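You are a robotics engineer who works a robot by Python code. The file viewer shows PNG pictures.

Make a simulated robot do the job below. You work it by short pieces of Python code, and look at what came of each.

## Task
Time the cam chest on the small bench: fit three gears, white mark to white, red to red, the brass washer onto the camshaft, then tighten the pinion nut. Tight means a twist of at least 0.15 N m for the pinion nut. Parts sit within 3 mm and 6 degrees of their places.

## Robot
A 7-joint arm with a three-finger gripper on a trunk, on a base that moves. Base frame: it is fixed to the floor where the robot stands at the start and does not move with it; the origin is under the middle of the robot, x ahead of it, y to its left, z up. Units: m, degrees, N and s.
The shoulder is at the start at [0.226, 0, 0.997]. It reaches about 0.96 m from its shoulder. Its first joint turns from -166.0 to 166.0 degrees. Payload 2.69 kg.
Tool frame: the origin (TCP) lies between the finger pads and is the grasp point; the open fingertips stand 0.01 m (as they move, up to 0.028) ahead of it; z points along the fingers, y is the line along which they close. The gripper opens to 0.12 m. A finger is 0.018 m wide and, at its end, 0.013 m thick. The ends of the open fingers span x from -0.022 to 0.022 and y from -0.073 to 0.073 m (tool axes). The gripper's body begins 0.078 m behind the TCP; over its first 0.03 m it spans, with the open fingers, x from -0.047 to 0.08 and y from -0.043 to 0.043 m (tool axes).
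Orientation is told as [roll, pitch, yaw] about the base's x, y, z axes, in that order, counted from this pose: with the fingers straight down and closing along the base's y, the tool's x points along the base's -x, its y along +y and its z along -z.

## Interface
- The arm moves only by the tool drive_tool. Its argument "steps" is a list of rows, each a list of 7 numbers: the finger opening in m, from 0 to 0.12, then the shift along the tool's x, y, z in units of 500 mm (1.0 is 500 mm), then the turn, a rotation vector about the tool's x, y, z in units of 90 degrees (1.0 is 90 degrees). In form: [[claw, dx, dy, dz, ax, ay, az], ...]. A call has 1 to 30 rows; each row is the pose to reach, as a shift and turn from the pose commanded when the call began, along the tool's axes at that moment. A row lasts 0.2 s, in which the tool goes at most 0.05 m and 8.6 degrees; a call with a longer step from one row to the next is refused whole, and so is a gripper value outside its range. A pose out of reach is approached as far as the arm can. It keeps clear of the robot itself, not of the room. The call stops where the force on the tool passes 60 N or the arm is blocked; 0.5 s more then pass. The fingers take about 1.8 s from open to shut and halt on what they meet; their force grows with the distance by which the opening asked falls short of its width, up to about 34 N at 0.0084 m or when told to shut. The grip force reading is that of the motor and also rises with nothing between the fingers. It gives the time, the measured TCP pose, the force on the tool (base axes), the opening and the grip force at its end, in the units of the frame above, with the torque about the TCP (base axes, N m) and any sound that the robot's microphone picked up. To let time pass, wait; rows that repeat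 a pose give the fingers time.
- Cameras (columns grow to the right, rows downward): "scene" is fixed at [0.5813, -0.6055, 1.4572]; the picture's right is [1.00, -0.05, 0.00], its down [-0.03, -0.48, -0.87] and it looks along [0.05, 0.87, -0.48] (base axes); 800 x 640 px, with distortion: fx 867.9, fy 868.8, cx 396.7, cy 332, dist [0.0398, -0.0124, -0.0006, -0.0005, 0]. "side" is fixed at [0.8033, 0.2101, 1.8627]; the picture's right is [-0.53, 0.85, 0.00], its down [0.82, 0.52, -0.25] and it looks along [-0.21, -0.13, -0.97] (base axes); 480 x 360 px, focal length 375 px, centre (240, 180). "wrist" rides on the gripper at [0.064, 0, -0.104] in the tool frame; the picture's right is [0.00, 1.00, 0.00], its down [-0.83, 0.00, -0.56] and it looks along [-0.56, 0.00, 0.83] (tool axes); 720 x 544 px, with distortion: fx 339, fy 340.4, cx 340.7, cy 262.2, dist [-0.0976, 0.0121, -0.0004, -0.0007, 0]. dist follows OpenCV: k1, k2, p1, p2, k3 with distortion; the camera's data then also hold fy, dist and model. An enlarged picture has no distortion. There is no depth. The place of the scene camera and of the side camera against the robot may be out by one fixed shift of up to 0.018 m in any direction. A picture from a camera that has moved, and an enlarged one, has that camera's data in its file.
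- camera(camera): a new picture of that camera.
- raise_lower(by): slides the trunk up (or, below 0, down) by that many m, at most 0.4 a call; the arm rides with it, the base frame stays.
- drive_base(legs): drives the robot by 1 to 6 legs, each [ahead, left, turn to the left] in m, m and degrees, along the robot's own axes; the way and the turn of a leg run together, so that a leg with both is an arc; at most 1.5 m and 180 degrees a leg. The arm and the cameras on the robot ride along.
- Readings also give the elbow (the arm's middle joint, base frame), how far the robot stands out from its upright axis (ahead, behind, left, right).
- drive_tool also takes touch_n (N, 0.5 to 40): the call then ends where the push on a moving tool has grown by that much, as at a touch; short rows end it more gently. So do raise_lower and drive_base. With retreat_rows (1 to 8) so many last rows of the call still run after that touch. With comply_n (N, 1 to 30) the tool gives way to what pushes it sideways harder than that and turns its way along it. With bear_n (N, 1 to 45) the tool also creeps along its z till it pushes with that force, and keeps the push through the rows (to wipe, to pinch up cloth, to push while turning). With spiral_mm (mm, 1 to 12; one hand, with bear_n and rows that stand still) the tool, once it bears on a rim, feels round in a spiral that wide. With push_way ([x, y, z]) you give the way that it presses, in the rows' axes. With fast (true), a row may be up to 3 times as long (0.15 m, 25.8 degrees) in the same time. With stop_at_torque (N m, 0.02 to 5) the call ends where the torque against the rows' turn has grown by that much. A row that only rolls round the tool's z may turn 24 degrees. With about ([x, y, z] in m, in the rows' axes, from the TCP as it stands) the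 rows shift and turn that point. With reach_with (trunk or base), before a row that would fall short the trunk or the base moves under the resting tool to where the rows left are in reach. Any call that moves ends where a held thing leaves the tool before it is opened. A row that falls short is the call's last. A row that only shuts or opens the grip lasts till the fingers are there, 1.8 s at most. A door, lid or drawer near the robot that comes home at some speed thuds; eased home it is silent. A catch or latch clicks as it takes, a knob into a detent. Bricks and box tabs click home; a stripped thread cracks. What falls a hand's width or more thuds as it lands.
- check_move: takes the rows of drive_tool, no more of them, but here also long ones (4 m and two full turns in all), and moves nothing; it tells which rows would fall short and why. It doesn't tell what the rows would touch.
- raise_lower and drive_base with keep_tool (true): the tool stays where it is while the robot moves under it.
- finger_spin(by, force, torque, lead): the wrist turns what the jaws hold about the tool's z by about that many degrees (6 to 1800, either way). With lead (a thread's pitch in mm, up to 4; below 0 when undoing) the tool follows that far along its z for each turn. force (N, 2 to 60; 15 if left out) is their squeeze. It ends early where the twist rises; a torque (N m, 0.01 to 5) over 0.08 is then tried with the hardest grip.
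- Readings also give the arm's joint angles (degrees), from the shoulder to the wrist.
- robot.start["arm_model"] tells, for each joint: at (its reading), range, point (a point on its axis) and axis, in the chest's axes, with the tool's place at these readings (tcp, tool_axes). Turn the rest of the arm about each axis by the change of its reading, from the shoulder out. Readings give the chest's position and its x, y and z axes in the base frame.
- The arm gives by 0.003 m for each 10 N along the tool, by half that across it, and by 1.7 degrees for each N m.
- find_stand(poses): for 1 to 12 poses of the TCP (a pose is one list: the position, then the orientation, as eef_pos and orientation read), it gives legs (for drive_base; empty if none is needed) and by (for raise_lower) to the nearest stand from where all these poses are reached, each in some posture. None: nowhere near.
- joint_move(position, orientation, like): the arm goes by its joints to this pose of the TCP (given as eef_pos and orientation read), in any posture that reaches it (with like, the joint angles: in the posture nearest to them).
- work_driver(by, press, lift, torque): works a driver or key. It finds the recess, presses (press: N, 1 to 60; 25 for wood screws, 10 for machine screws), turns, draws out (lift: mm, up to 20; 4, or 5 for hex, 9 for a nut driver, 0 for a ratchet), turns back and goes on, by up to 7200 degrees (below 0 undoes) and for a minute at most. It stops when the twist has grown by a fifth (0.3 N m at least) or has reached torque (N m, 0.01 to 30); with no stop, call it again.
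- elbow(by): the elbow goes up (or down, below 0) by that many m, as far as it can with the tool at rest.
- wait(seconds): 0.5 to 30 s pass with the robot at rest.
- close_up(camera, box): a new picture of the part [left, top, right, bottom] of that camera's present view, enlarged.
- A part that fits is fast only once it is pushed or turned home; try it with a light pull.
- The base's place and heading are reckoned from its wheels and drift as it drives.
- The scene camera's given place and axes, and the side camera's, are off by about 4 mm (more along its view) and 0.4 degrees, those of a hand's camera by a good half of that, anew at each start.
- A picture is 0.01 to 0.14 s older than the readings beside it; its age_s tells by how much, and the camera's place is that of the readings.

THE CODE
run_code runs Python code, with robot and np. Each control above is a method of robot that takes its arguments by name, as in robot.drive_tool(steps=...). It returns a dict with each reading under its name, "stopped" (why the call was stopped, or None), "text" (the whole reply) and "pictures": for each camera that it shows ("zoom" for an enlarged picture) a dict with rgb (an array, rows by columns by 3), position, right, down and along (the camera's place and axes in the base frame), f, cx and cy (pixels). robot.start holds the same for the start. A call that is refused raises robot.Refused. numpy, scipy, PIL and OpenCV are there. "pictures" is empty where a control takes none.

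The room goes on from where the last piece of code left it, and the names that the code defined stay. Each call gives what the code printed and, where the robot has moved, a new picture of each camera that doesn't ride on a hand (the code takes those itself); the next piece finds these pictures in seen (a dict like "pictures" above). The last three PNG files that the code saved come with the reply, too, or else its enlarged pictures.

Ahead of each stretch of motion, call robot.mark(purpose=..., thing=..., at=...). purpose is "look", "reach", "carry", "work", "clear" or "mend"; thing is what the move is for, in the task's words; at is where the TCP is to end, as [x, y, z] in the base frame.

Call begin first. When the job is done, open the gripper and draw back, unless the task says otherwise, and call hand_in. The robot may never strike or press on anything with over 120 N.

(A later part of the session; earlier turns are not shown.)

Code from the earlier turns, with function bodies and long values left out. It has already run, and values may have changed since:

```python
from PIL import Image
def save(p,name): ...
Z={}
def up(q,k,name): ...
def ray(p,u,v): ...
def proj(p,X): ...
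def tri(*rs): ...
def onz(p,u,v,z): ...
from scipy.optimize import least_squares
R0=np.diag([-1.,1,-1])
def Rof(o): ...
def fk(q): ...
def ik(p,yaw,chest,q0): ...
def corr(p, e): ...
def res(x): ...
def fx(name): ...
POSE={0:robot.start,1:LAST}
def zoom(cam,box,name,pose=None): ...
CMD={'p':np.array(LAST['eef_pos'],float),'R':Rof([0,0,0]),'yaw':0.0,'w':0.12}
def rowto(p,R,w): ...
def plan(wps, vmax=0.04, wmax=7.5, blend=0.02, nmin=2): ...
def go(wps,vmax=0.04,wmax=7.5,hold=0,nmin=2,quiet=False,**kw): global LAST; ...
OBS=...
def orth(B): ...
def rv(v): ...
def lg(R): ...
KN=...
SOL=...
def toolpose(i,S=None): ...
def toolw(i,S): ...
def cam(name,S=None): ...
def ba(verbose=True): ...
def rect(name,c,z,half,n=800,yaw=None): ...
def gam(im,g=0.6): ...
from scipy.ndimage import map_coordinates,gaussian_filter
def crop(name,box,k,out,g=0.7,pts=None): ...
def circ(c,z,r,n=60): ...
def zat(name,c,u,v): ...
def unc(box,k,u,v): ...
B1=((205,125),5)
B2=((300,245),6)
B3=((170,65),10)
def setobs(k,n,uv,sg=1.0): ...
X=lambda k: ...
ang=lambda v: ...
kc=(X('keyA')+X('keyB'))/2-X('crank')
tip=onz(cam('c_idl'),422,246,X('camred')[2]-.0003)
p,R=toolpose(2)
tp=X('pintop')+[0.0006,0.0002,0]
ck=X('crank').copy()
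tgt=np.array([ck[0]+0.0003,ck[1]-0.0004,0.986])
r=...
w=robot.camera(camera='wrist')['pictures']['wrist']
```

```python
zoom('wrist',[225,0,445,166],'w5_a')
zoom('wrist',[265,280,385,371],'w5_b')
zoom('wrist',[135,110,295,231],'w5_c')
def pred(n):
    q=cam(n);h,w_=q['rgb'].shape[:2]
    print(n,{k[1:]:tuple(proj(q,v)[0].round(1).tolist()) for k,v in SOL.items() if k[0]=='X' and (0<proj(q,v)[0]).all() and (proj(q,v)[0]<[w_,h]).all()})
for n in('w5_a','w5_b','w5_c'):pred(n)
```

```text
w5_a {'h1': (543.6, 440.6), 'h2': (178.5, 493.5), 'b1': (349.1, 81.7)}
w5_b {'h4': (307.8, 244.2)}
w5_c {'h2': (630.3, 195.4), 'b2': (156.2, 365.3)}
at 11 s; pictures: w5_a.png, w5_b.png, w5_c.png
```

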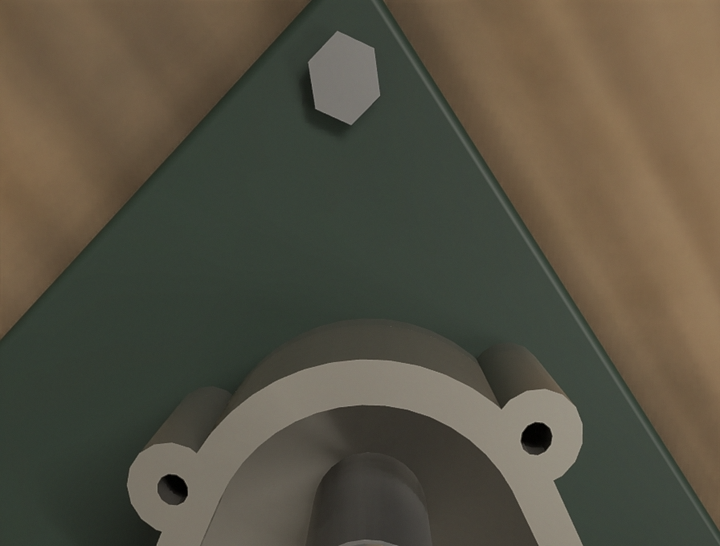

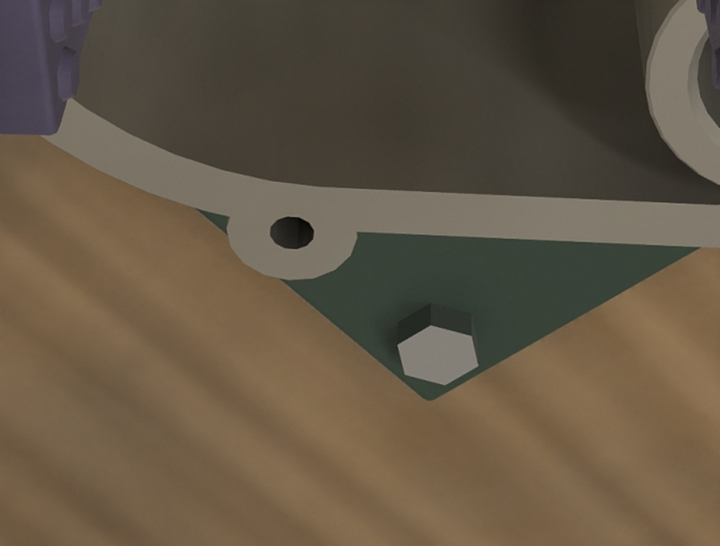

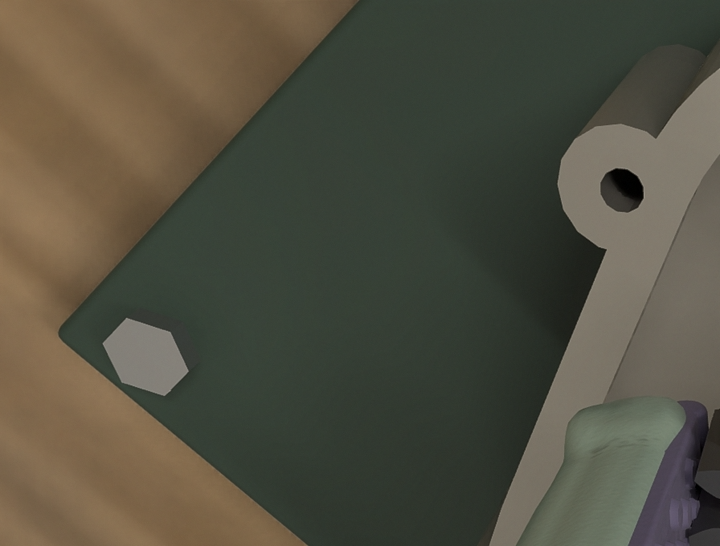

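```python
OBS+=[('h1','w5_a',536.5,438.5),('h2','w5_a',172.7,489.7),('b1','w5_a',344.3,78.2),('h4','w5_b',292,232.7),('h2','w5_c',622,190),('b2','w5_c',146,357)]
OBS+=[('pintop','w4_pin',352,290,2)]
ba(False)
def gearmodel(N):
    rp=N*0.001;rr=rp-0.0025;rt=rp+0.0017
    prof=[(rr+0.0004,0.00145),(rp-0.0001,0.00127),(rt,0.0005)]
    P=[];Nn=[]
    for i in range(N):
        a=2*np.pi*i/N;Rz=np.array([[np.cos(a),-np.sin(a)],[np.sin(a),np.cos(a)]])
        for sg in(1,-1):
            for (r0,h0),(r1,h1) in zip(prof,prof[1:]):
                n=np.array([h0-h1,sg*(r1-r0)]);n/=np.linalg.norm(n)
                for t in(.25,.5,.75):P.append(Rz@[r0+t*(r1-r0),sg*(h0+t*(h1-h0))]);Nn.append(Rz@n)
        for d in(-.12,0,.12):
            b=a+2*np.pi/N*(.5+d);P.append(rr*np.array([np.cos(b),np.sin(b)]));Nn.append([np.cos(b),np.sin(b)])
    return np.array(P),np.array(Nn)
def circmodel(r,n=90,a0=0,a1=360):
    t=np.radians(np.linspace(a0,a1,n,endpoint=False));Nn=np.c_[np.cos(t),np.sin(t)];return r*Nn,Nn
def place(model,x):
    P,Nn=model;a=np.radians(x[3]);Rz=np.array([[np.cos(a),-np.sin(a)],[np.sin(a),np.cos(a)]]);s=x[4] if len(x)>4 else 1
    return np.c_[s*P@Rz.T+x[:2],np.full(len(P),x[2])],np.c_[Nn@Rz.T,np.zeros(len(P))]
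def fit(names,model,x0,free=(0,1,2,3),rng=(8,5,3,2),thr=1.0,show=None):
    x=np.array(list(x0)+[1]*(5-len(x0)),float);free=list(free);cs={n:cam(n) for n in names}
    ims={n:gaussian_filter(gam(Z[n]['rgb']).astype(float),(1,1,0)) for n in names}
    for rr in rng:
        D=[]
        for n in names:
            P,Nn=place(model,x);uv=proj(cs[n],P);T=proj(cs[n],P+1e-4*np.cross([0,0,1],Nn))-uv
            nn=np.c_[T[:,1],-T[:,0]];nn/=np.linalg.norm(nn,axis=1)[:,None]
            t=np.arange(-rr-.5,rr+.6,.25);S=uv[:,None]+t[None,:,None]*nn[:,None]
            V=np.stack([map_coordinates(ims[n][...,c],[S[...,1],S[...,0]],order=1,mode='nearest') for c in range(3)],-1)
            G=np.linalg.norm(V[:,4:]-V[:,:-4],axis=2);j=G.argmax(1);g=G.max(1);ok=(g>thr)&(j>0)&(j<G.shape[1]-1)
            D.append((n,ok,uv+t[2:-2][j][:,None]*nn,nn,np.minimum(g,5)/5))
        def f(y):
            xx=x.copy();xx[free]=y;P,_=place(model,xx)
            return np.concatenate([(((proj(cs[n],P)-e)*nn).sum(1)*w)[ok] for n,ok,e,nn,w in D])
        s=least_squares(f,x[free],loss='cauchy',f_scale=0.7,x_scale=np.array([1e-4,1e-4,1e-4,.3,.005])[free]);x[free]=s.x
    if show:
        A=[crop(n,(0,0,720,540),1,None,pts=place(model,x)[0]) for n in names];Image.fromarray(np.hstack(A)).save(show)
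    print('fit',names,np.round(x,5),'n',len(s.fun),'med',np.median(np.abs(s.fun)).round(2))
    return x
np.set_printoptions(precision=5)
G18=gearmodel(18);G36=gearmodel(36)
x=fit(['w2_pin','c_pin','w1_c'],G18,[*X('pintop'),92.6],free=(0,1,2,3,4))
for i in (2,4,5):print(i,toolpose(i)[0],np.degrees(lg(toolpose(i)[1]@R0.T)),POSE[i]['cmd']['p'])
c0=tri(ray(cam('w5_pin'),352,290),ray(cam('c5_pin'),388,217));print(c0)
x=fit(['w5_pin','c5_pin'],G18,[*c0[0],23],free=(0,1,2,3,4),show='f.png')
for k in('crank','shoulder','journal','bush','boss'):print(k,X(k))
print('key',ang((X('keyA')+X('keyB'))/2-X('crank'))+180, ang(X('bush')-X('crank')))
crop('w5_pin',(250,30,450,150),5,'k1.png',pts=np.r_[circ(X('crank'),0.9265,0.0125),[X('keyA'),X('keyB'),np.r_[X('keyA')[:2],0.927],np.r_[X('keyB')[:2],0.927]]])
```

```text
rms 0.47 worst [(('idltop', 's_gears'), np.float64(1.2)), (('h1', 'w0_chest'), np.float64(1.2)), (('camwhite', 'w0_cam'), np.float64(1.0)), (('pintop', 's_board'), np.float64(1.0))]
fit ['w2_pin', 'c_pin', 'w1_c'] [ 0.71278  0.10968  0.88331 92.69622  1.00328] n 780 med 0.49
2 [0.71316 0.1095  0.96478] [-0.0092   0.23714 93.81531] [0.711 0.11  0.965]
4 [0.71309 0.11167 0.89614] [  0.20927   0.18491 102.47942] [0.71355 0.10998 0.8968 ]
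5 [0.78116 0.29871 0.98556] [-0.02546  0.18266 32.85635] [0.78043 0.298   0.986  ]
(array([0.77925, 0.29821, 0.97277]), [0.16, 0.16])
fit ['w5_pin', 'c5_pin'] [ 0.77944  0.29834  0.97268 23.15993  0.99944] n 477 med 0.27
crank [0.78009 0.29781 0.95202]
shoulder [0.78014 0.29797 0.92668]
journal [0.78003 0.29777 0.93924]
bush [0.83034 0.31886 0.8923 ]
boss [0.81834 0.37223 0.92042]
key 23.24752988905982 22.72665505796723
at 11 s; pictures: f.png, k1.png
```

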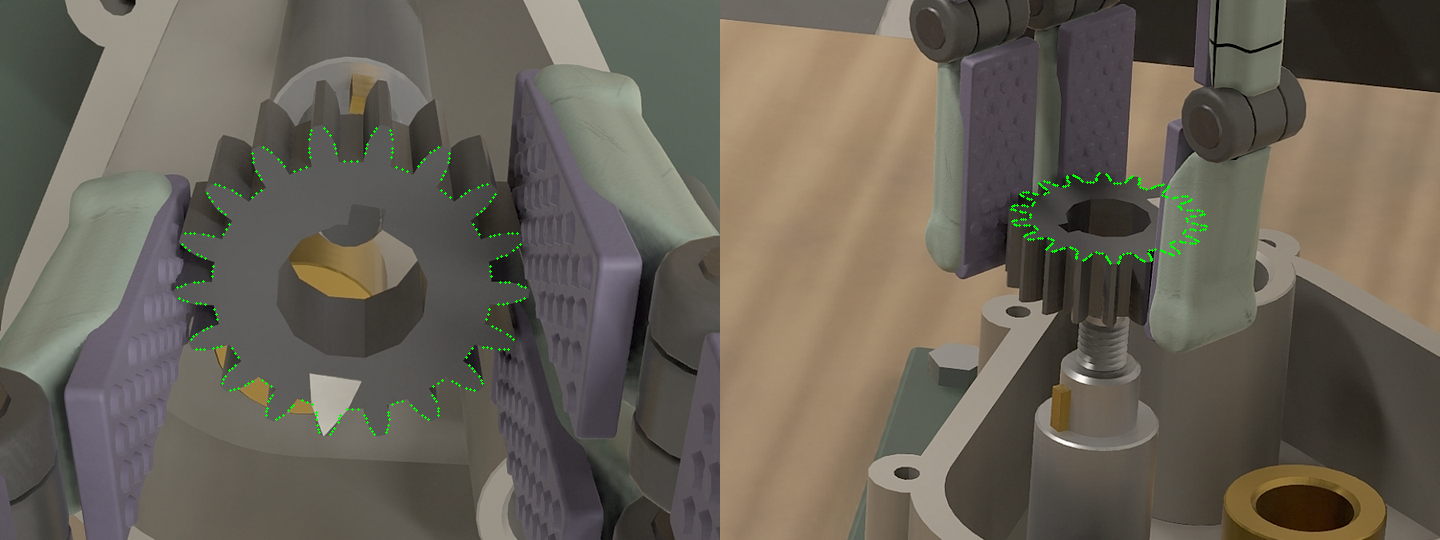

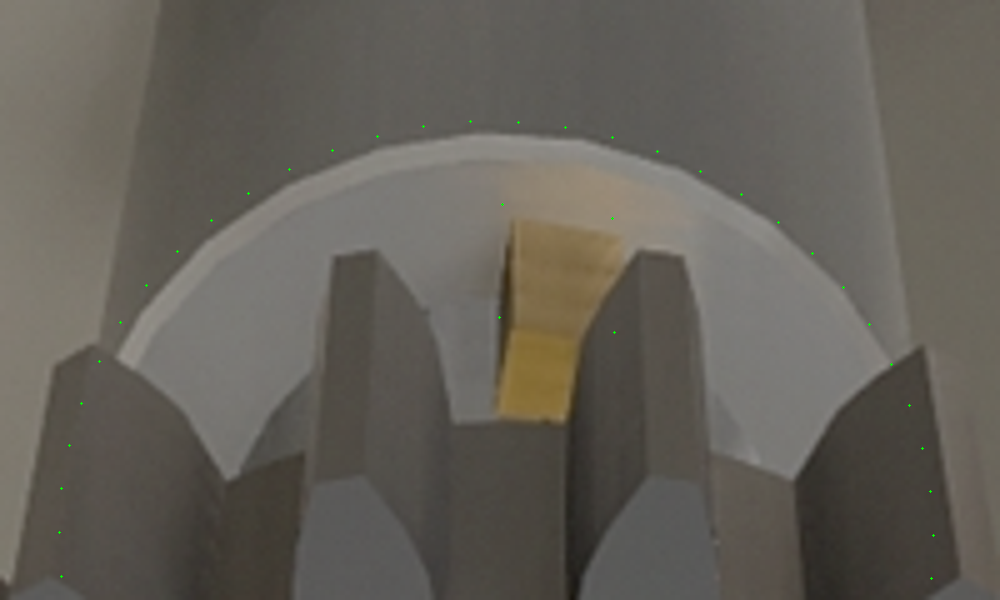

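```python
setobs('keyA','w5_pin',unc((250,30),5,512,331),.5)
setobs('shoulder','w5_pin',proj(cam('w5_pin'),np.r_[X('crank')[:2],X('shoulder')[2]])[0]+[2,2.0],1.0)
ba(False)
x5=fit(['w5_pin','c5_pin'],G18,x[:4],free=(0,1,2,3,4))
for k in('crank','shoulder','journal','bush','boss','keyA','keyB'):print(k,X(k))
print('key',ang((X('keyA')+X('keyB'))/2-X('shoulder'))+180, ang(X('bush')-X('shoulder')))
xs=fit(['w5_pin'],circmodel(0.0125,40,160,265),[*X('shoulder')[:2],0.9262,0],free=(0,1),rng=(3,2))
xs=fit(['c5_pin'],circmodel(0.0125,60,130,390),[*X('shoulder')[:2],0.9262,0],free=(0,1,4),rng=(3,2))
```

```text
rms 0.48 worst [(('idltop', 's_gears'), np.float64(1.3)), (('h4', 'w0_chest'), np.float64(1.1)), (('h4', 's_chest'), np.float64(1.1)), (('camwhite', 'w0_cam'), np.float64(1.1))]
fit ['w5_pin', 'c5_pin'] [ 0.7794   0.29823  0.97279 23.17102  0.9991 ] n 475 med 0.26
crank [0.78019 0.29804 0.95195]
shoulder [0.78023 0.29817 0.92661]
journal [0.78013 0.29798 0.93917]
bush [0.83044 0.31903 0.89226]
boss [0.81843 0.37243 0.92038]
keyA [0.77145 0.29279 0.9361 ]
keyB [0.77005 0.29533 0.93623]
key 23.421437087355486 22.559191936803362
fit ['w5_pin'] [0.78039 0.29815 0.9262  0.      1.     ] n 40 med 0.21
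fit ['c5_pin'] [0.78029 0.29882 0.9262  0.      0.99827] n 59 med 0.21
at 11 s; pictures: none, as the robot has not moved
```

```python
CK=np.array([0.7803,0.2982])
t1=CMD['p']+np.r_[CK-x5[:2],-0.016]
r=go([(t1,33,0.031)],vmax=0.01,quiet=True);print(r['eef_pos'],r['orientation'],r['ft_force'])
zoom('wrist',[225,0,445,166],'w6_a')
zoom('wrist',[240,150,440,301],'w6_pin')
zoom('scene',[455,265,588,371],'c6_pin')
pred('w6_a');pred('w6_pin')
```

```text
[0.7814, 0.2991, 0.9699] [0.0, 0.1, 33.0] [-0.5, -0.1, -0.5]
w6_a {'h1': (549.0, 458.0), 'h2': (154.8, 512.1), 'b1': (341.2, 67.3)}
w6_pin {'crank': (344.7, 272.2), 'bush': (296.2, 383.5), 'h2': (96.5, 23.5), 'keyA': (349.2, 135.9), 'keyB': (373.2, 138.1), 'shoulder': (348.0, 183.9), 'journal': (346.0, 223.5)}
at 12 s; pictures: scene, side, w6_a.png, w6_pin.png, c6_pin.png
```

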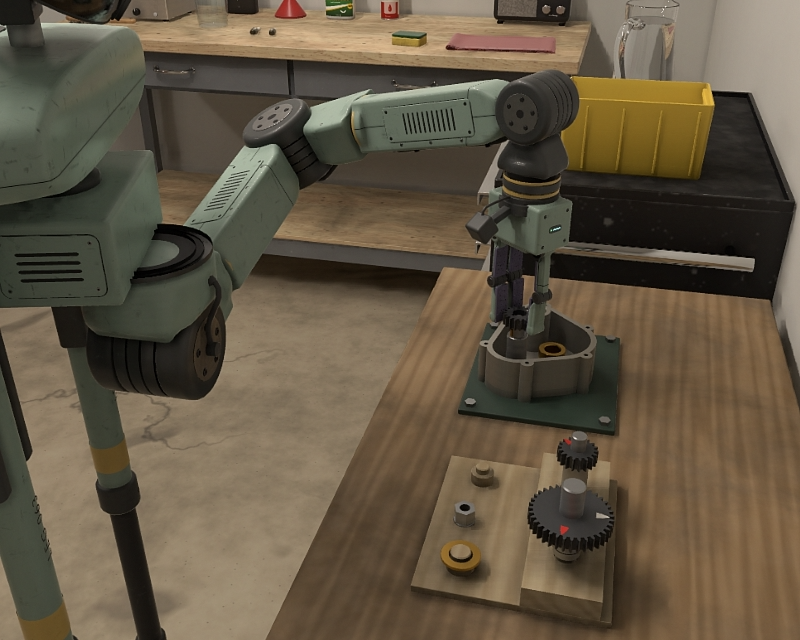

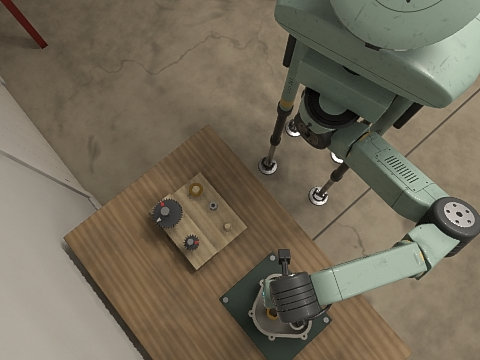

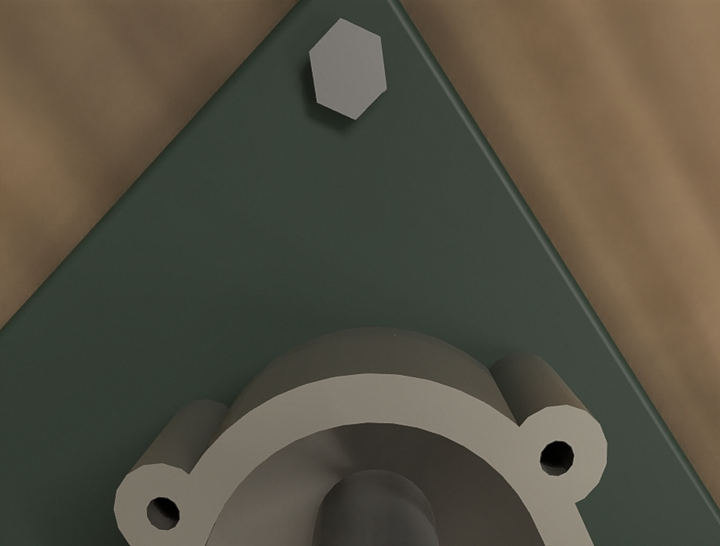

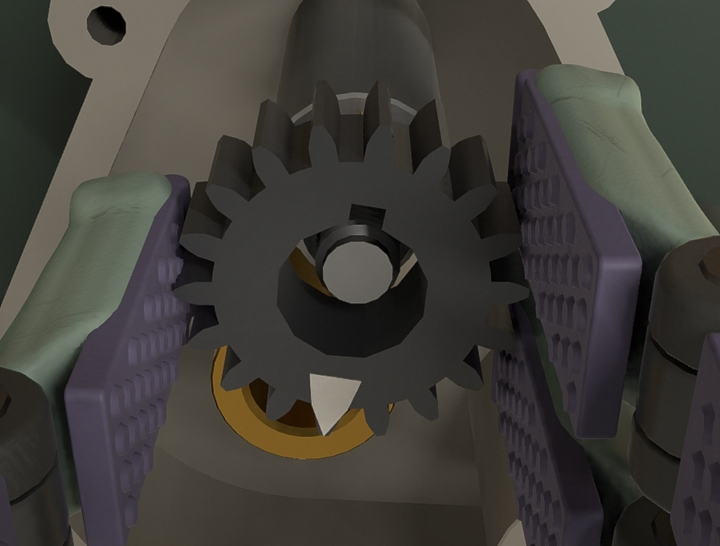

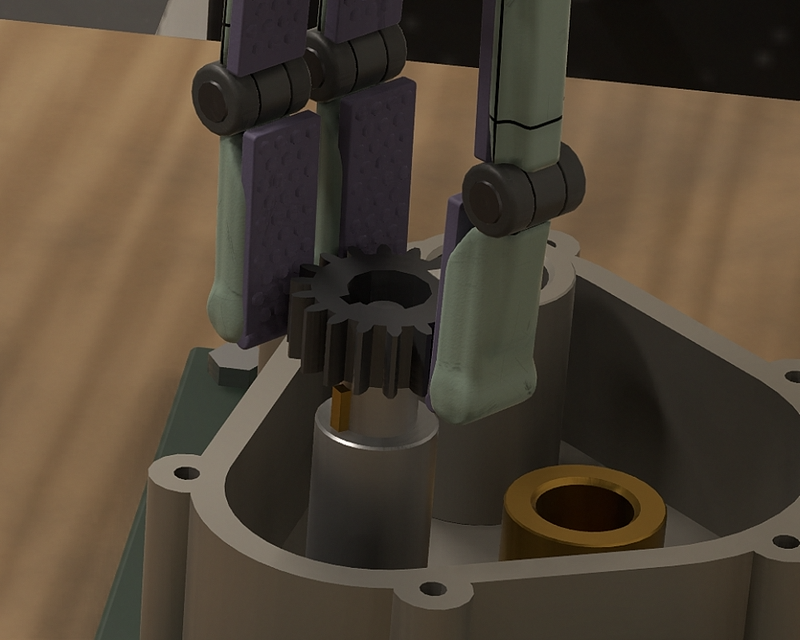

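```python
OBS+=[('h1','w6_a',557,458),('h2','w6_a',163.3,513.5),('b1','w6_a',348,69),('crank','w6_pin',357.5,272.5,.5)]
ba(False)
x6=fit(['w6_pin','c6_pin'],G18,[*CK,x5[2]-.016,23.2],free=(0,1,2,3,4))
xc=fit(['w6_pin'],circmodel(0.004),[*X('crank'),0],free=(0,1,4))
print(X('crank'),X('shoulder'),X('bush'),X('boss'),toolpose(6)[0])
xb=fit(['w6_pin'],circmodel(0.017,60,-50,40),[*X('bush'),0],free=(0,1,4))
xb=fit(['c_chest','s_chest'],circmodel(0.017),[*X('bush'),0],free=(0,1,2,4))
```

```text
rms 0.5 worst [(('idltop', 's_gears'), np.float64(1.4)), (('h4', 's_chest'), np.float64(1.1)), (('h4', 'w0_chest'), np.float64(1.1)), (('camwhite', 'w0_cam'), np.float64(1.1))]
fit ['w6_pin', 'c6_pin'] [ 0.78009  0.29773  0.9569  23.32694  1.00236] n 469 med 0.28
fit ['w6_pin'] [0.77983 0.29834 0.9518  0.      1.00694] n 90 med 0.25
[0.77982 0.29834 0.9518 ] [0.77988 0.2984  0.92652] [0.83005 0.31931 0.89215] [0.81799 0.37271 0.92024] [0.7816  0.29801 0.97004]
fit ['w6_pin'] [0.83016 0.31955 0.89215 0.      0.97837] n 60 med 0.02
fit ['c_chest', 's_chest'] [0.82995 0.31952 0.89204 0.      0.99503] n 176 med 0.28
at 12 s; pictures: none, as the robot has not moved
```

```python
d=X('crank')[:2]-x6[:2]
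t2=CMD['p']+np.r_[d,-0.002];t3=CMD['p']+np.r_[d,-0.0185]
r=go([(t2,32.9,0.031),(t3,32.9,0.031)],vmax=0.002,touch_n=6)
zoom('wrist',[240,150,440,301],'w7_pin')
zoom('scene',[455,265,588,371],'c7_pin')
```

```text
pose 7 cmd [0.78106 0.29858 0.9515 ] 32.9
t: 14.3
eef_pos: [0.7817, 0.2991, 0.9544]
orientation: [0.1, 0.0, 33.0]
ft_force: [0.5, -0.9, 5.5]
wrist_torque: [0.04, 0.03, -0.02]
width: 0.0385
grasp_force: 25.9
joint angles: [-76.1, 107.4, 71.8, 111.7, 66.8, 99.7, 106.5]
elbow: [0.4941, 0.5021, 1.1127]
joints allow a turn about the tool's z of: [70.0, -50.0]
trunk travel left (down, up): [-0.574, 0.039]
robot x, y, heading: [0.1515, 0.1833, 0.1]
stands out: [0.681, 0.306, 0.396, 0.306]
chest position: [0.2765, 0.181, 0.9971]
chest axes: [[1.0, -0.0019, 0.0003], [0.0019, 1.0, 0.0001], [-0.0003, -0.0001, 1.0]]
at 14 s; pictures: scene, side, w7_pin.png, c7_pin.png
```

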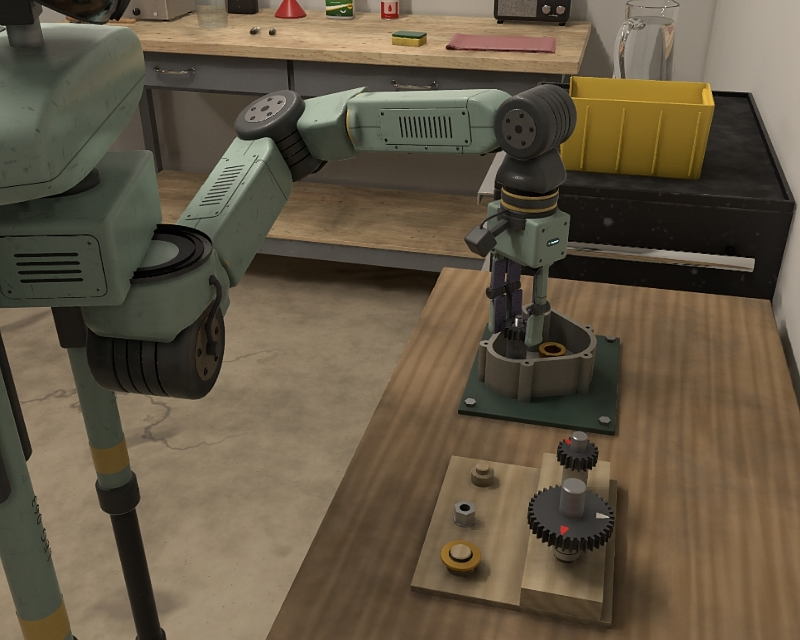

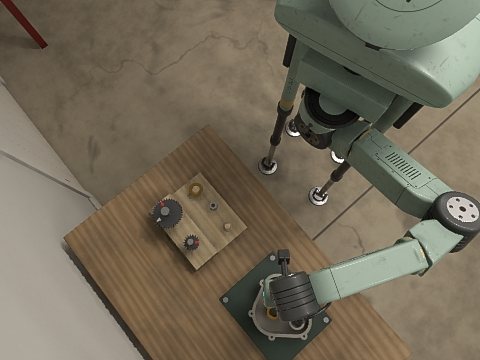

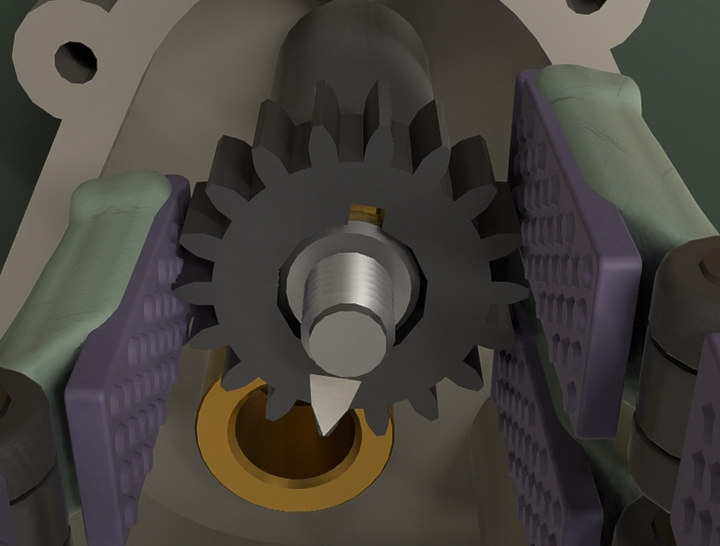

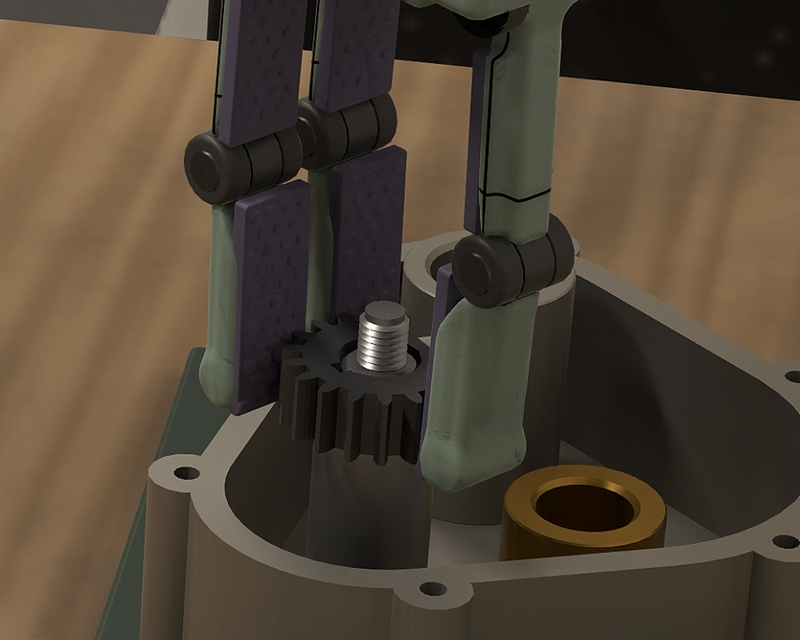

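```python
OBS+=[('crank','w7_pin',347,341.5,.7),('h2','w7_pin',76,62),('bush','w7_pin',295,421,1.5)]
ba(False)
x7=fit(['w7_pin','c7_pin'],G18,[*X('crank')[:2],0.9405,23.2],free=(0,1,2,3,4));print('shoulder',X('shoulder'))
xb=fit(['w7_pin','c_chest','s_chest'],circmodel(0.0169),[*X('bush'),0],free=(0,1,2,4))
xbi=fit(['w7_pin','c_chest'],circmodel(0.0102),[*xb[:2],xb[2]-0.0012,0],free=(0,1,2,4),rng=(4,3,2),show='f2.png')
xcam=fit(['c_cam','s_gears','w1_b'],G36,[*X('camtop')[:2],X('camred')[2]-.0003,ang(X('camwhite')-X('camtop'))+5],free=(0,1,2,3,4),rng=(5,3,2),show='f.png')
print(X('camtop'),'white',ang(X('camwhite')-xcam[:3]),'red',ang(X('camred')-xcam[:3]))
xidl=fit(['c_idl','s_gears','w2_idl'],G18,[*X('idltop')[:2],X('idlred')[2],ang(X('idlred')-X('idltop'))],free=(0,1,2,3,4),rng=(5,3,2))
print(X('idltop'),ang(X('idlred')-xidl[:3]))
xt=fit(['c_cam','s_gears','w1_b'],circmodel(0.01),[*X('camtop')[:2],X('camtop')[2]-.001,0],free=(0,1,2,4),rng=(5,3,2))
for i in (2,4,5,6,7):print(i,toolpose(i)[0],np.degrees(lg(toolpose(i)[1]@R0.T)),POSE[i]['cmd']['p'])
for i,xx in((5,x5),(7,x7)):
    p,R=toolpose(i);print(R.T@(xx[:3]-p))
```

```text
rms 0.59 worst [(('bush', 'w7_pin'), np.float64(4.1)), (('bush', 'c_chest'), np.float64(2.1)), (('bush', 's_chest'), np.float64(1.6)), (('h2', 'w7_pin'), np.float64(1.5))]
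fit ['w7_pin', 'c7_pin'] [ 0.77993  0.29888  0.94047 23.22584  1.01129] n 456 med 0.47
shoulder [0.78002 0.29848 0.92601]
fit ['w7_pin', 'c_chest', 's_chest'] [0.83008 0.31961 0.89148 0.      1.00114] n 211 med 0.41
fit ['w7_pin', 'c_chest'] [0.83009 0.31942 0.89075 0.      0.99922] n 118 med 0.44
fit ['c_cam', 's_gears', 'w1_b'] [  0.76918  -0.02823   0.93096 -12.26597   1.00097] n 1484 med 0.25
[ 0.76916 -0.02813  0.96089] white -17.09570059907265 red -117.11330778322774
fit ['c_idl', 's_gears', 'w2_idl'] [  0.79742   0.06261   0.93069 122.74927   1.003  ] n 709 med 0.3
[0.79723 0.06232 0.94672] 121.70040946817689
fit ['c_cam', 's_gears', 'w1_b'] [ 0.7692  -0.0282   0.95973  0.       1.04991] n 265 med 0.26
2 [0.71307 0.10974 0.96456] [-0.04114  0.26307 93.82899] [0.711 0.11  0.965]
4 [0.713   0.11175 0.89617] [  0.18858   0.18038 102.48108] [0.71355 0.10998 0.8968 ]
5 [0.78101 0.29902 0.9853 ] [-0.03636  0.19424 32.88736] [0.78043 0.298   0.986  ]
6 [0.78176 0.29813 0.97004] [ 0.03439  0.0794  33.00324] [0.78133 0.29797 0.97   ]
7 [0.78116 0.29895 0.95467] [ 0.14443 -0.04506 32.93572] [0.78106 0.29858 0.9515 ]
[0.00173 0.00021 0.01252]
[0.00109 0.00058 0.0142 ]
at 14 s; pictures: f2.png
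```

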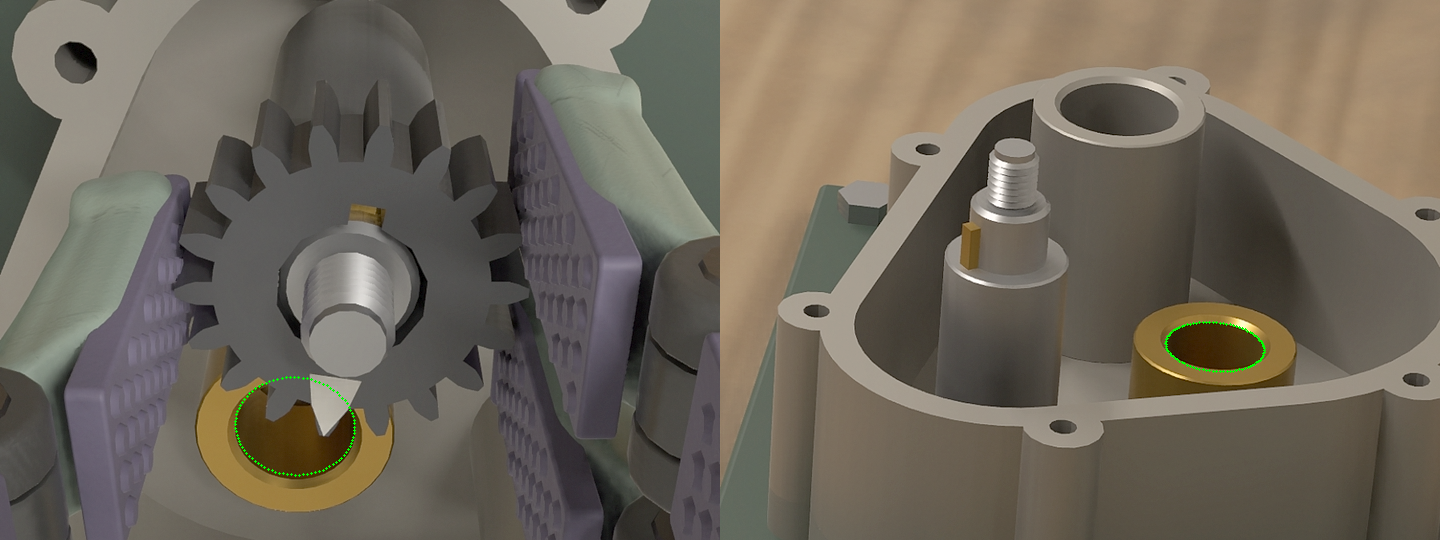

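```python
OBS[:]=[o for o in OBS if not(o[0]=='bush' and o[1]=='w7_pin')];ba(False)
p0=CMD['p'].copy()
robot.mark(purpose='clear',thing='pinion gear',at=[p0[0],p0[1],0.995])
go([(p0+[0,0,0.001],32.9,0.05)],nmin=2,quiet=True)
tp=np.array([0.7690,-0.0286,0.9630])
robot.mark(purpose='reach',thing='cam gear',at=tp.tolist())
r=go([([p0[0],p0[1],0.995],32.9,0.05),([p0[0],p0[1]-0.04,1.02],48,0.05),(tp+[0,0.035,0.06],152,0.045),(tp+[0,0,0.038],163,0.042),(tp,163,0.04)],vmax=0.035)
w=robot.camera(camera='wrist')['pictures']['wrist'];save(w,'w.png')
zoom('scene',[455,265,588,371],'c9_pin')
zoom('side',[245,268,325,345],'s9_chest')
```

```text
rms 0.51 worst [(('idltop', 's_gears'), np.float64(1.4)), (('h4', 's_chest'), np.float64(1.1)), (('camwhite', 'w0_cam'), np.float64(1.1)), (('h4', 'w0_chest'), np.float64(1.0))]
pose 9 cmd [ 0.769  -0.0286  0.963 ] 163.0
t: 20.3
eef_pos: [0.7676, -0.0299, 0.9632]
orientation: [-0.1, -0.3, 162.9]
ft_force: [-0.2, -0.6, -0.4]
wrist_torque: [0.02, -0.04, -0.01]
width: 0.04
grasp_force: 0.1
joint angles: [-30.0, 112.1, 75.3, 106.2, 64.3, 97.1, -63.6]
elbow: [0.6834, 0.3152, 1.1382]
joints allow a turn about the tool's z of: [240.0, -110.0]
trunk travel left (down, up): [-0.574, 0.039]
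robot x, y, heading: [0.1515, 0.1833, 0.1]
stands out: [0.704, 0.306, 0.306, 0.306]
chest position: [0.2783, 0.1817, 0.9968]
chest axes: [[1.0, -0.0019, 0.0], [0.0019, 1.0, 0.0], [0.0, 0.0, 1.0]]
at 20 s; pictures: scene, side, w.png, c9_pin.png, s9_chest.png
```

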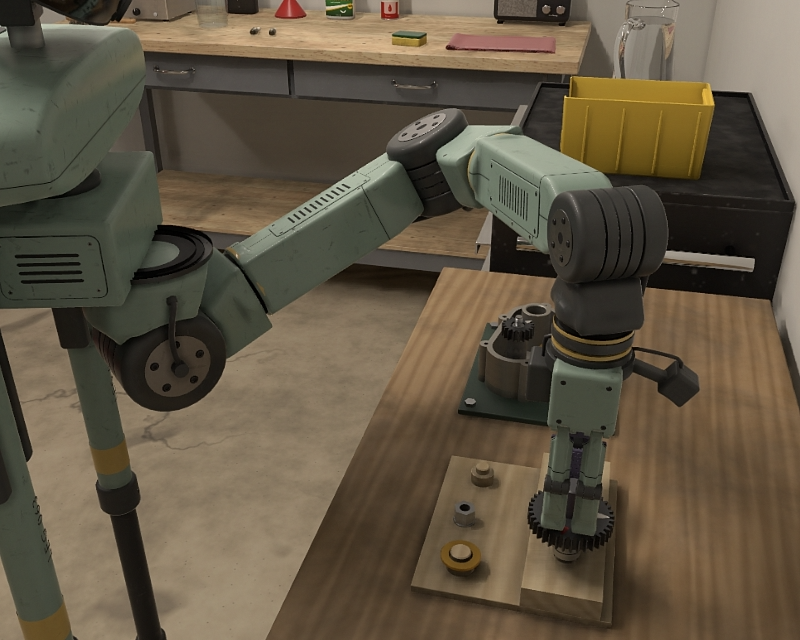

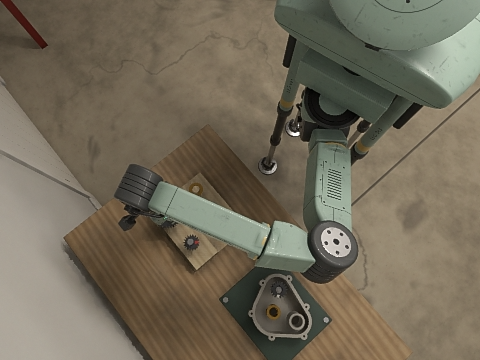

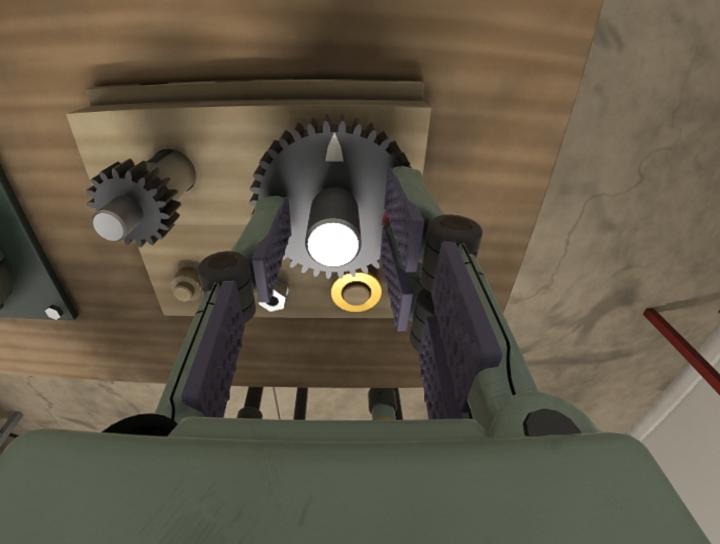

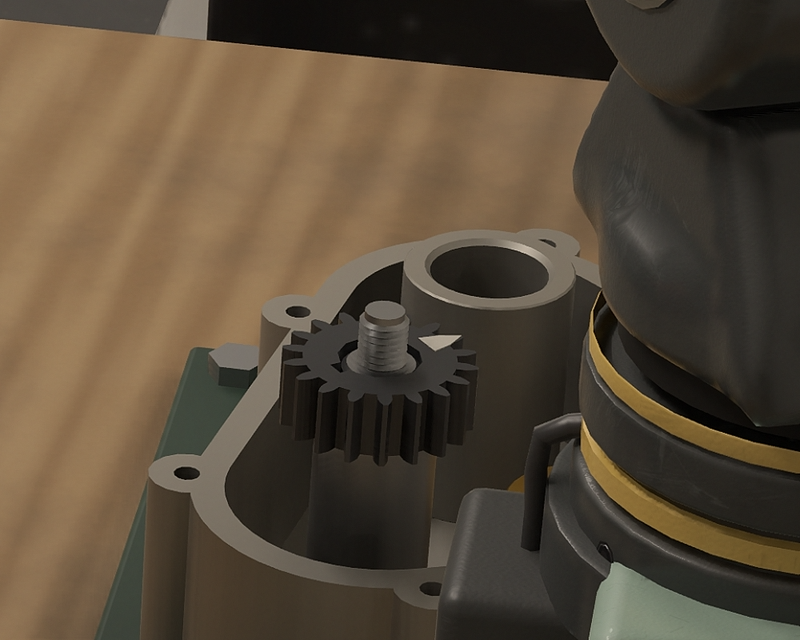

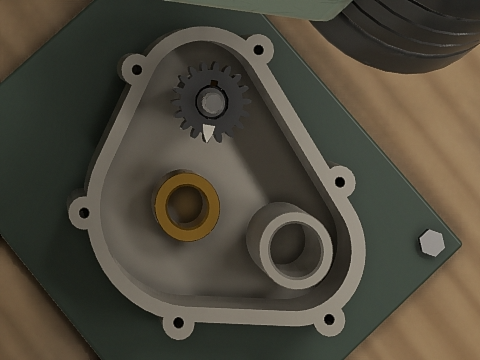

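```python
zoom('wrist',[220,105,450,279],'w9_cam')
zoom('wrist',[245,235,405,356],'w9_w')
zoom('wrist',[60,140,220,261],'w9_i')
for n in('w9_cam','w9_w','w9_i'):pred(n)
```

```text
w9_cam {'camtop': (344.8, 444.6), 'camwhite': (349.0, 95.2), 'camred': (572.9, 374.1)}
w9_w {'camtop': (382.9, 53.1), 'nuttop': (117.0, 294.2), 'washpeg': (495.1, 276.1)}
w9_i {'idltop': (231.6, 392.3), 'idlred': (252.6, 436.5)}
at 20 s; pictures: w9_cam.png, w9_w.png, w9_i.png
```

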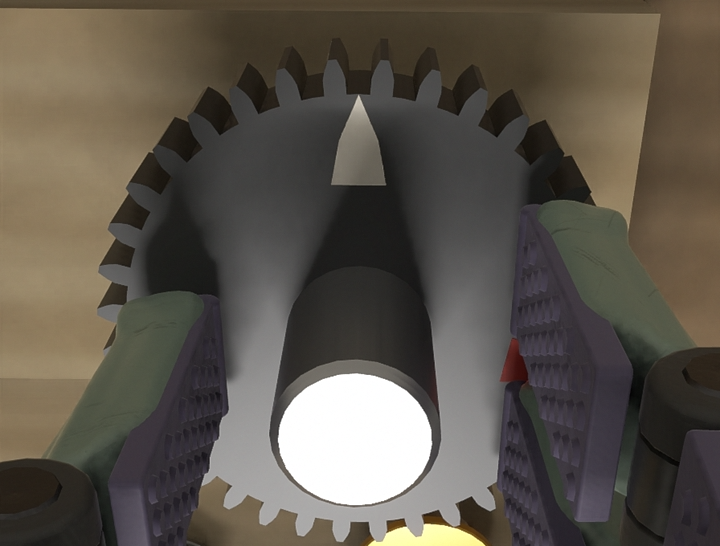

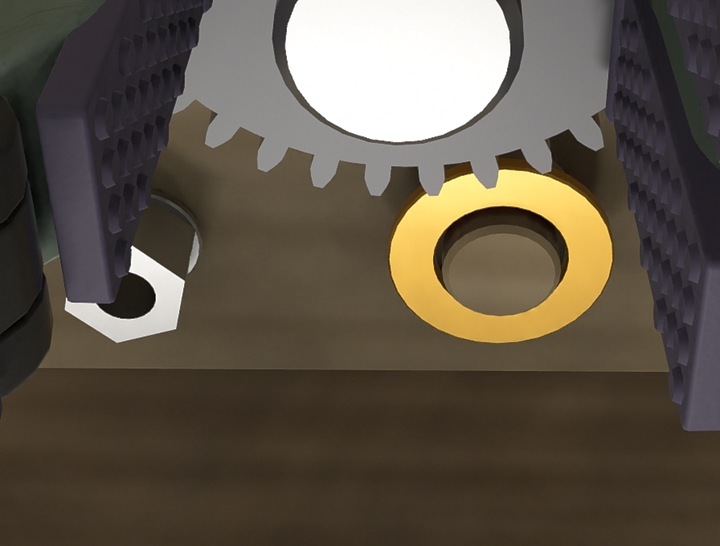

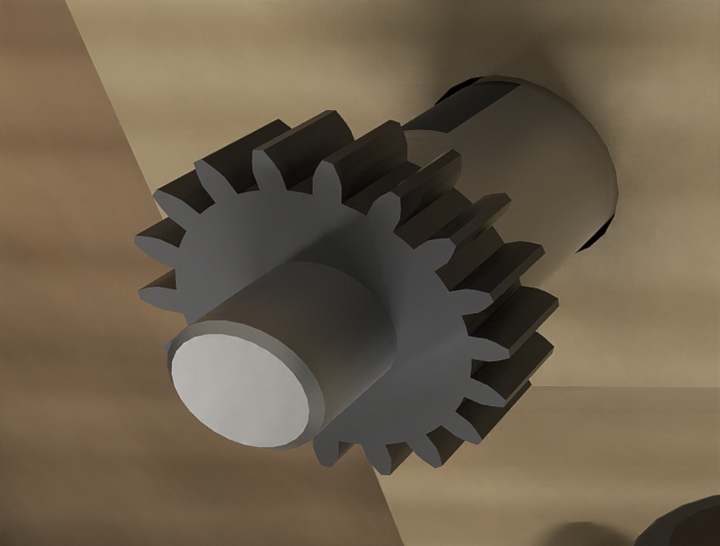

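```python
OBS+=[('camtop','w9_cam',355,440.5),('camwhite','w9_cam',358.5,95),('nuttop','w9_w',125.5,295.5,1.5),('washpeg','w9_w',501,276,1.5),('idltop','w9_i',240,391)]
KN+=[('w9_cam',519,205,[0.022,0.02,'z40'],4),('w9_cam',510,337,[0.004,0.02,'z40'],4),('w9_cam',504,384,[-0.004,0.02,'z40'],4),('w9_cam',220,296,[0.009,-0.02,'z40'],4),('w9_cam',228,411,[-0.009,-0.02,'z40'],4)]
ba()
p,R=toolpose(9);print(p,R.T@(X('camtop')-p))
xcam=fit(['c_cam','s_gears','w9_cam'],G36,xcam[:4],free=(0,1,2,3,4),rng=(6,4,3,2));print(R.T@(xcam[:3]-p))
xpin=fit(['c9_pin','s9_chest'],G18,[*X('crank')[:2],X('shoulder')[2]+.0143,23.2],free=(0,1,2,3,4),rng=(4,3,2))
```

```text
rms 0.54 worst [(('nuttop', 'w9_w'), np.float64(1.3)), (('h4', 's_chest'), np.float64(1.2)), (('idltop', 's_gears'), np.float64(1.2)), (('camtop', 'c_cam'), np.float64(1.2))]
KN [-0.2  0.1 -0.4  0.1 -0.3  0.1 -0.4  0.  -0.  -0.2 -0.1 -1.   0.2 -0.1 -0.  -1.  -0.2 -0.1  0.1 -0.3  0.3 -1.  -0.2 -0.5 -0.2 -0.3  0.1  0.2 -0.3
 -1.   0.1 -0.  -0.2  0.4  0.3  0.4]
scene [ 0.00086 -0.00028 -0.0038  -0.00756  0.0007   0.00506]
side [0.00241 0.00159 0.00267 0.00014 0.00143 0.00277]
sh [ 0.00125 -0.00655 -0.00804]
Mg [-0.00036 -0.00007 -0.00014  0.00029 -0.00037 -0.00463]
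Me [ 0.00196  0.00158  0.00032  0.00089 -0.00083 -0.00111]
drift [ 0.00017  0.00315 -0.00134]
z60 [0.02653]
Xcamtop [ 0.76925 -0.02797  0.96095]
Xidltop [0.79729 0.06255 0.94693]
Xnuttop [0.68584 0.04867 0.87319]
Xpintop [0.71267 0.10984 0.88307]
Xwashpeg [ 0.67393 -0.01408  0.87609]
Xcamwhite [ 0.8011  -0.03791  0.93141]
Xcamred [ 0.75401 -0.05765  0.9314 ]
Xidlred [0.78713 0.0795  0.93064]
Xcrank [0.77991 0.29851 0.95159]
Xbush [0.83013 0.31954 0.89189]
Xboss [0.8181  0.37296 0.92001]
Xh1 [0.74355 0.30933 0.90872]
Xh2 [0.78572 0.26101 0.90871]
Xh3 [0.85989 0.27454 0.9087 ]
Xh4 [0.87905 0.34172 0.90872]
Xh6 [0.77791 0.37766 0.90868]
Xb1 [0.71831 0.2527  0.86171]
Xb2 [0.86989 0.20539 0.86173]
T0 [ 0.00076  0.00059 -0.00014 -0.00204  0.0003   0.00001]
T1 [ 0.00048  0.00046 -0.00003 -0.00112 -0.00007 -0.001  ]
T2 [-0.       0.00004  0.00029 -0.00112  0.00022 -0.00119]
XkeyA [0.77123 0.29324 0.93578]
XkeyB [0.7698  0.29577 0.93591]
Xshoulder [0.77999 0.29862 0.9263 ]
Xjournal [0.77988 0.29843 0.93884]
T4 [ 0.00003  0.0009  -0.00005 -0.0012  -0.00002  0.00142]
T5 [-0.00074  0.00101  0.00005  0.00123 -0.00179  0.00154]
T6 [ 0.00024 -0.00089  0.00004  0.00106 -0.00008  0.00003]
T7 [-0.00059 -0.00002 -0.00007  0.00041  0.00002 -0.00085]
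T9 [ 0.00026  0.00127  0.      -0.00159  0.00013 -0.00035]
z40 [0.02707]
[ 0.76786 -0.02863  0.9632 ] [ 0.00114 -0.00104  0.00225]
fit ['c_cam', 's_gears', 'w9_cam'] [  0.76922  -0.02799   0.93109 -12.2493    1.00011] n 1359 med 0.26
[ 0.00127 -0.00101  0.03211]
fit ['c9_pin', 's9_chest'] [ 0.77962  0.29865  0.94084 23.14399  1.00392] n 480 med 0.24
at 20 s; pictures: none, as the robot has not moved
```

```python
tp=CMD['p']+CMD['R']@np.array([0.0010,-0.0014,0])
r=go([(tp,163,0.030)],nmin=1,quiet=True)
r=go([(tp,163,0.010)],nmin=1,hold=1)
zoom('wrist',[220,105,450,279],'w11_cam')
zoom('scene',[505,465,638,571],'c11_cam')
```

```text
pose 11 cmd [ 0.77037 -0.02755  0.963  ] 163.0
t: 22.5
eef_pos: [0.7695, -0.0289, 0.9638]
orientation: [-0.1, -0.2, 162.8]
ft_force: [-0.4, -0.4, -0.2]
mean force: [0.23, 0.18, -0.2]
wrist_torque: [-0.04, -0.01, -0.02]
width: 0.0206
grasp_force: 32.2
joint angles: [-30.2, 112.1, 75.3, 106.1, 64.4, 97.1, -63.3]
elbow: [0.6802, 0.3159, 1.1377]
joints allow a turn about the tool's z of: [240.0, -110.0]
trunk travel left (down, up): [-0.574, 0.039]
robot x, y, heading: [0.1515, 0.1833, 0.1]
stands out: [0.705, 0.306, 0.306, 0.306]
chest position: [0.2783, 0.1816, 0.9968]
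chest axes: [[1.0, -0.0019, 0.0], [0.0019, 1.0, 0.0], [0.0, 0.0, 1.0]]
at 23 s; pictures: scene, side, w11_cam.png, c11_cam.png
```

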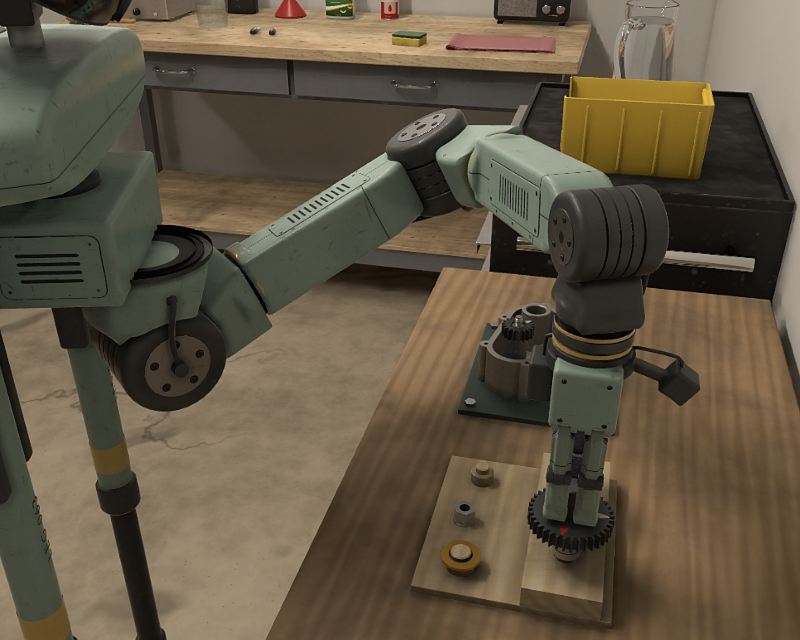

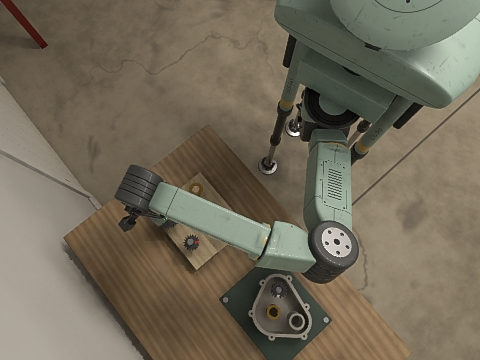

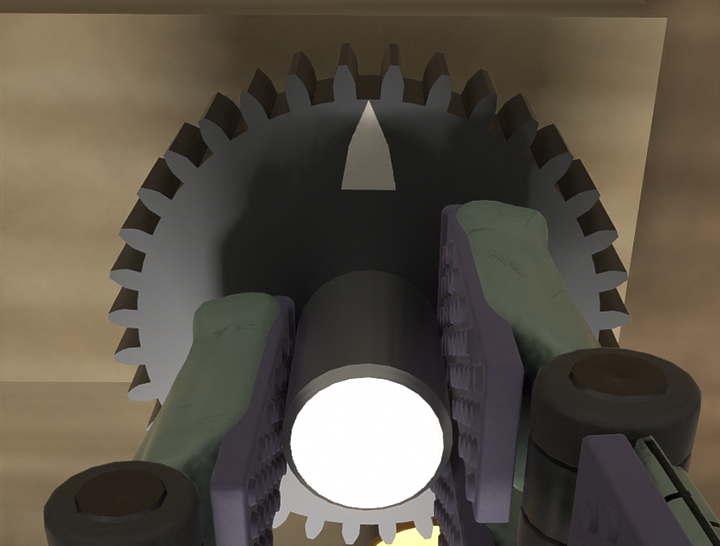

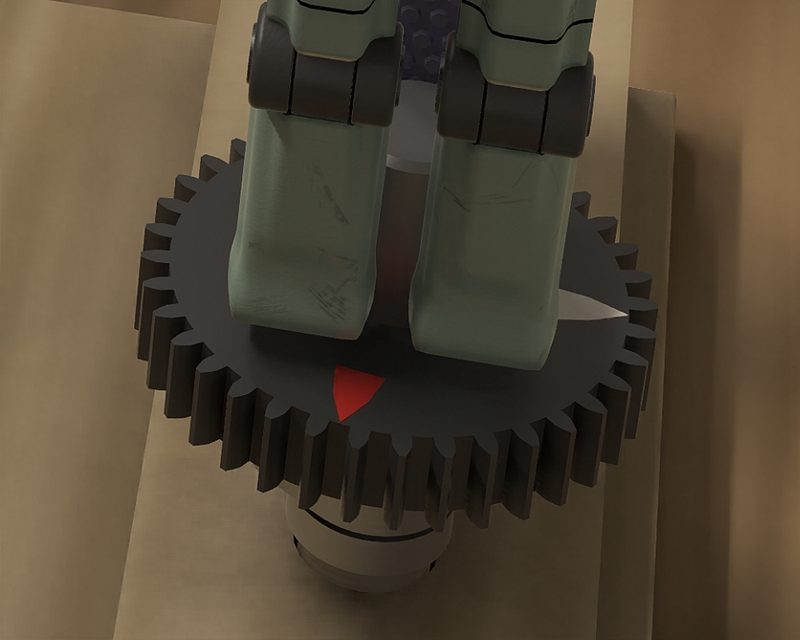

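```python
bu=X('bush').copy()
tgt=np.array([bu[0],bu[1]-0.0006,1.018])
wp=[(tp+[0,0,0.045],163,0.010),(tp+[0,0.005,0.085],160,0.010),(tp+[0.006,0.035,0.112],148,0.010),([tgt[0],tgt[1]-0.03,1.075],33,0.010),([tgt[0],tgt[1],1.055],22.7,0.010),(tgt,22.7,0.010)]
Q=plan(wp,0.03);print(len(Q))
chk=robot.check_move(steps=[rowto(x[:3],Rof([0,0,x[3]]),x[4]) for x in Q]);print(chk['text'])
```

```text
24
every row is in reach
at 23 s; pictures: scene, side
```

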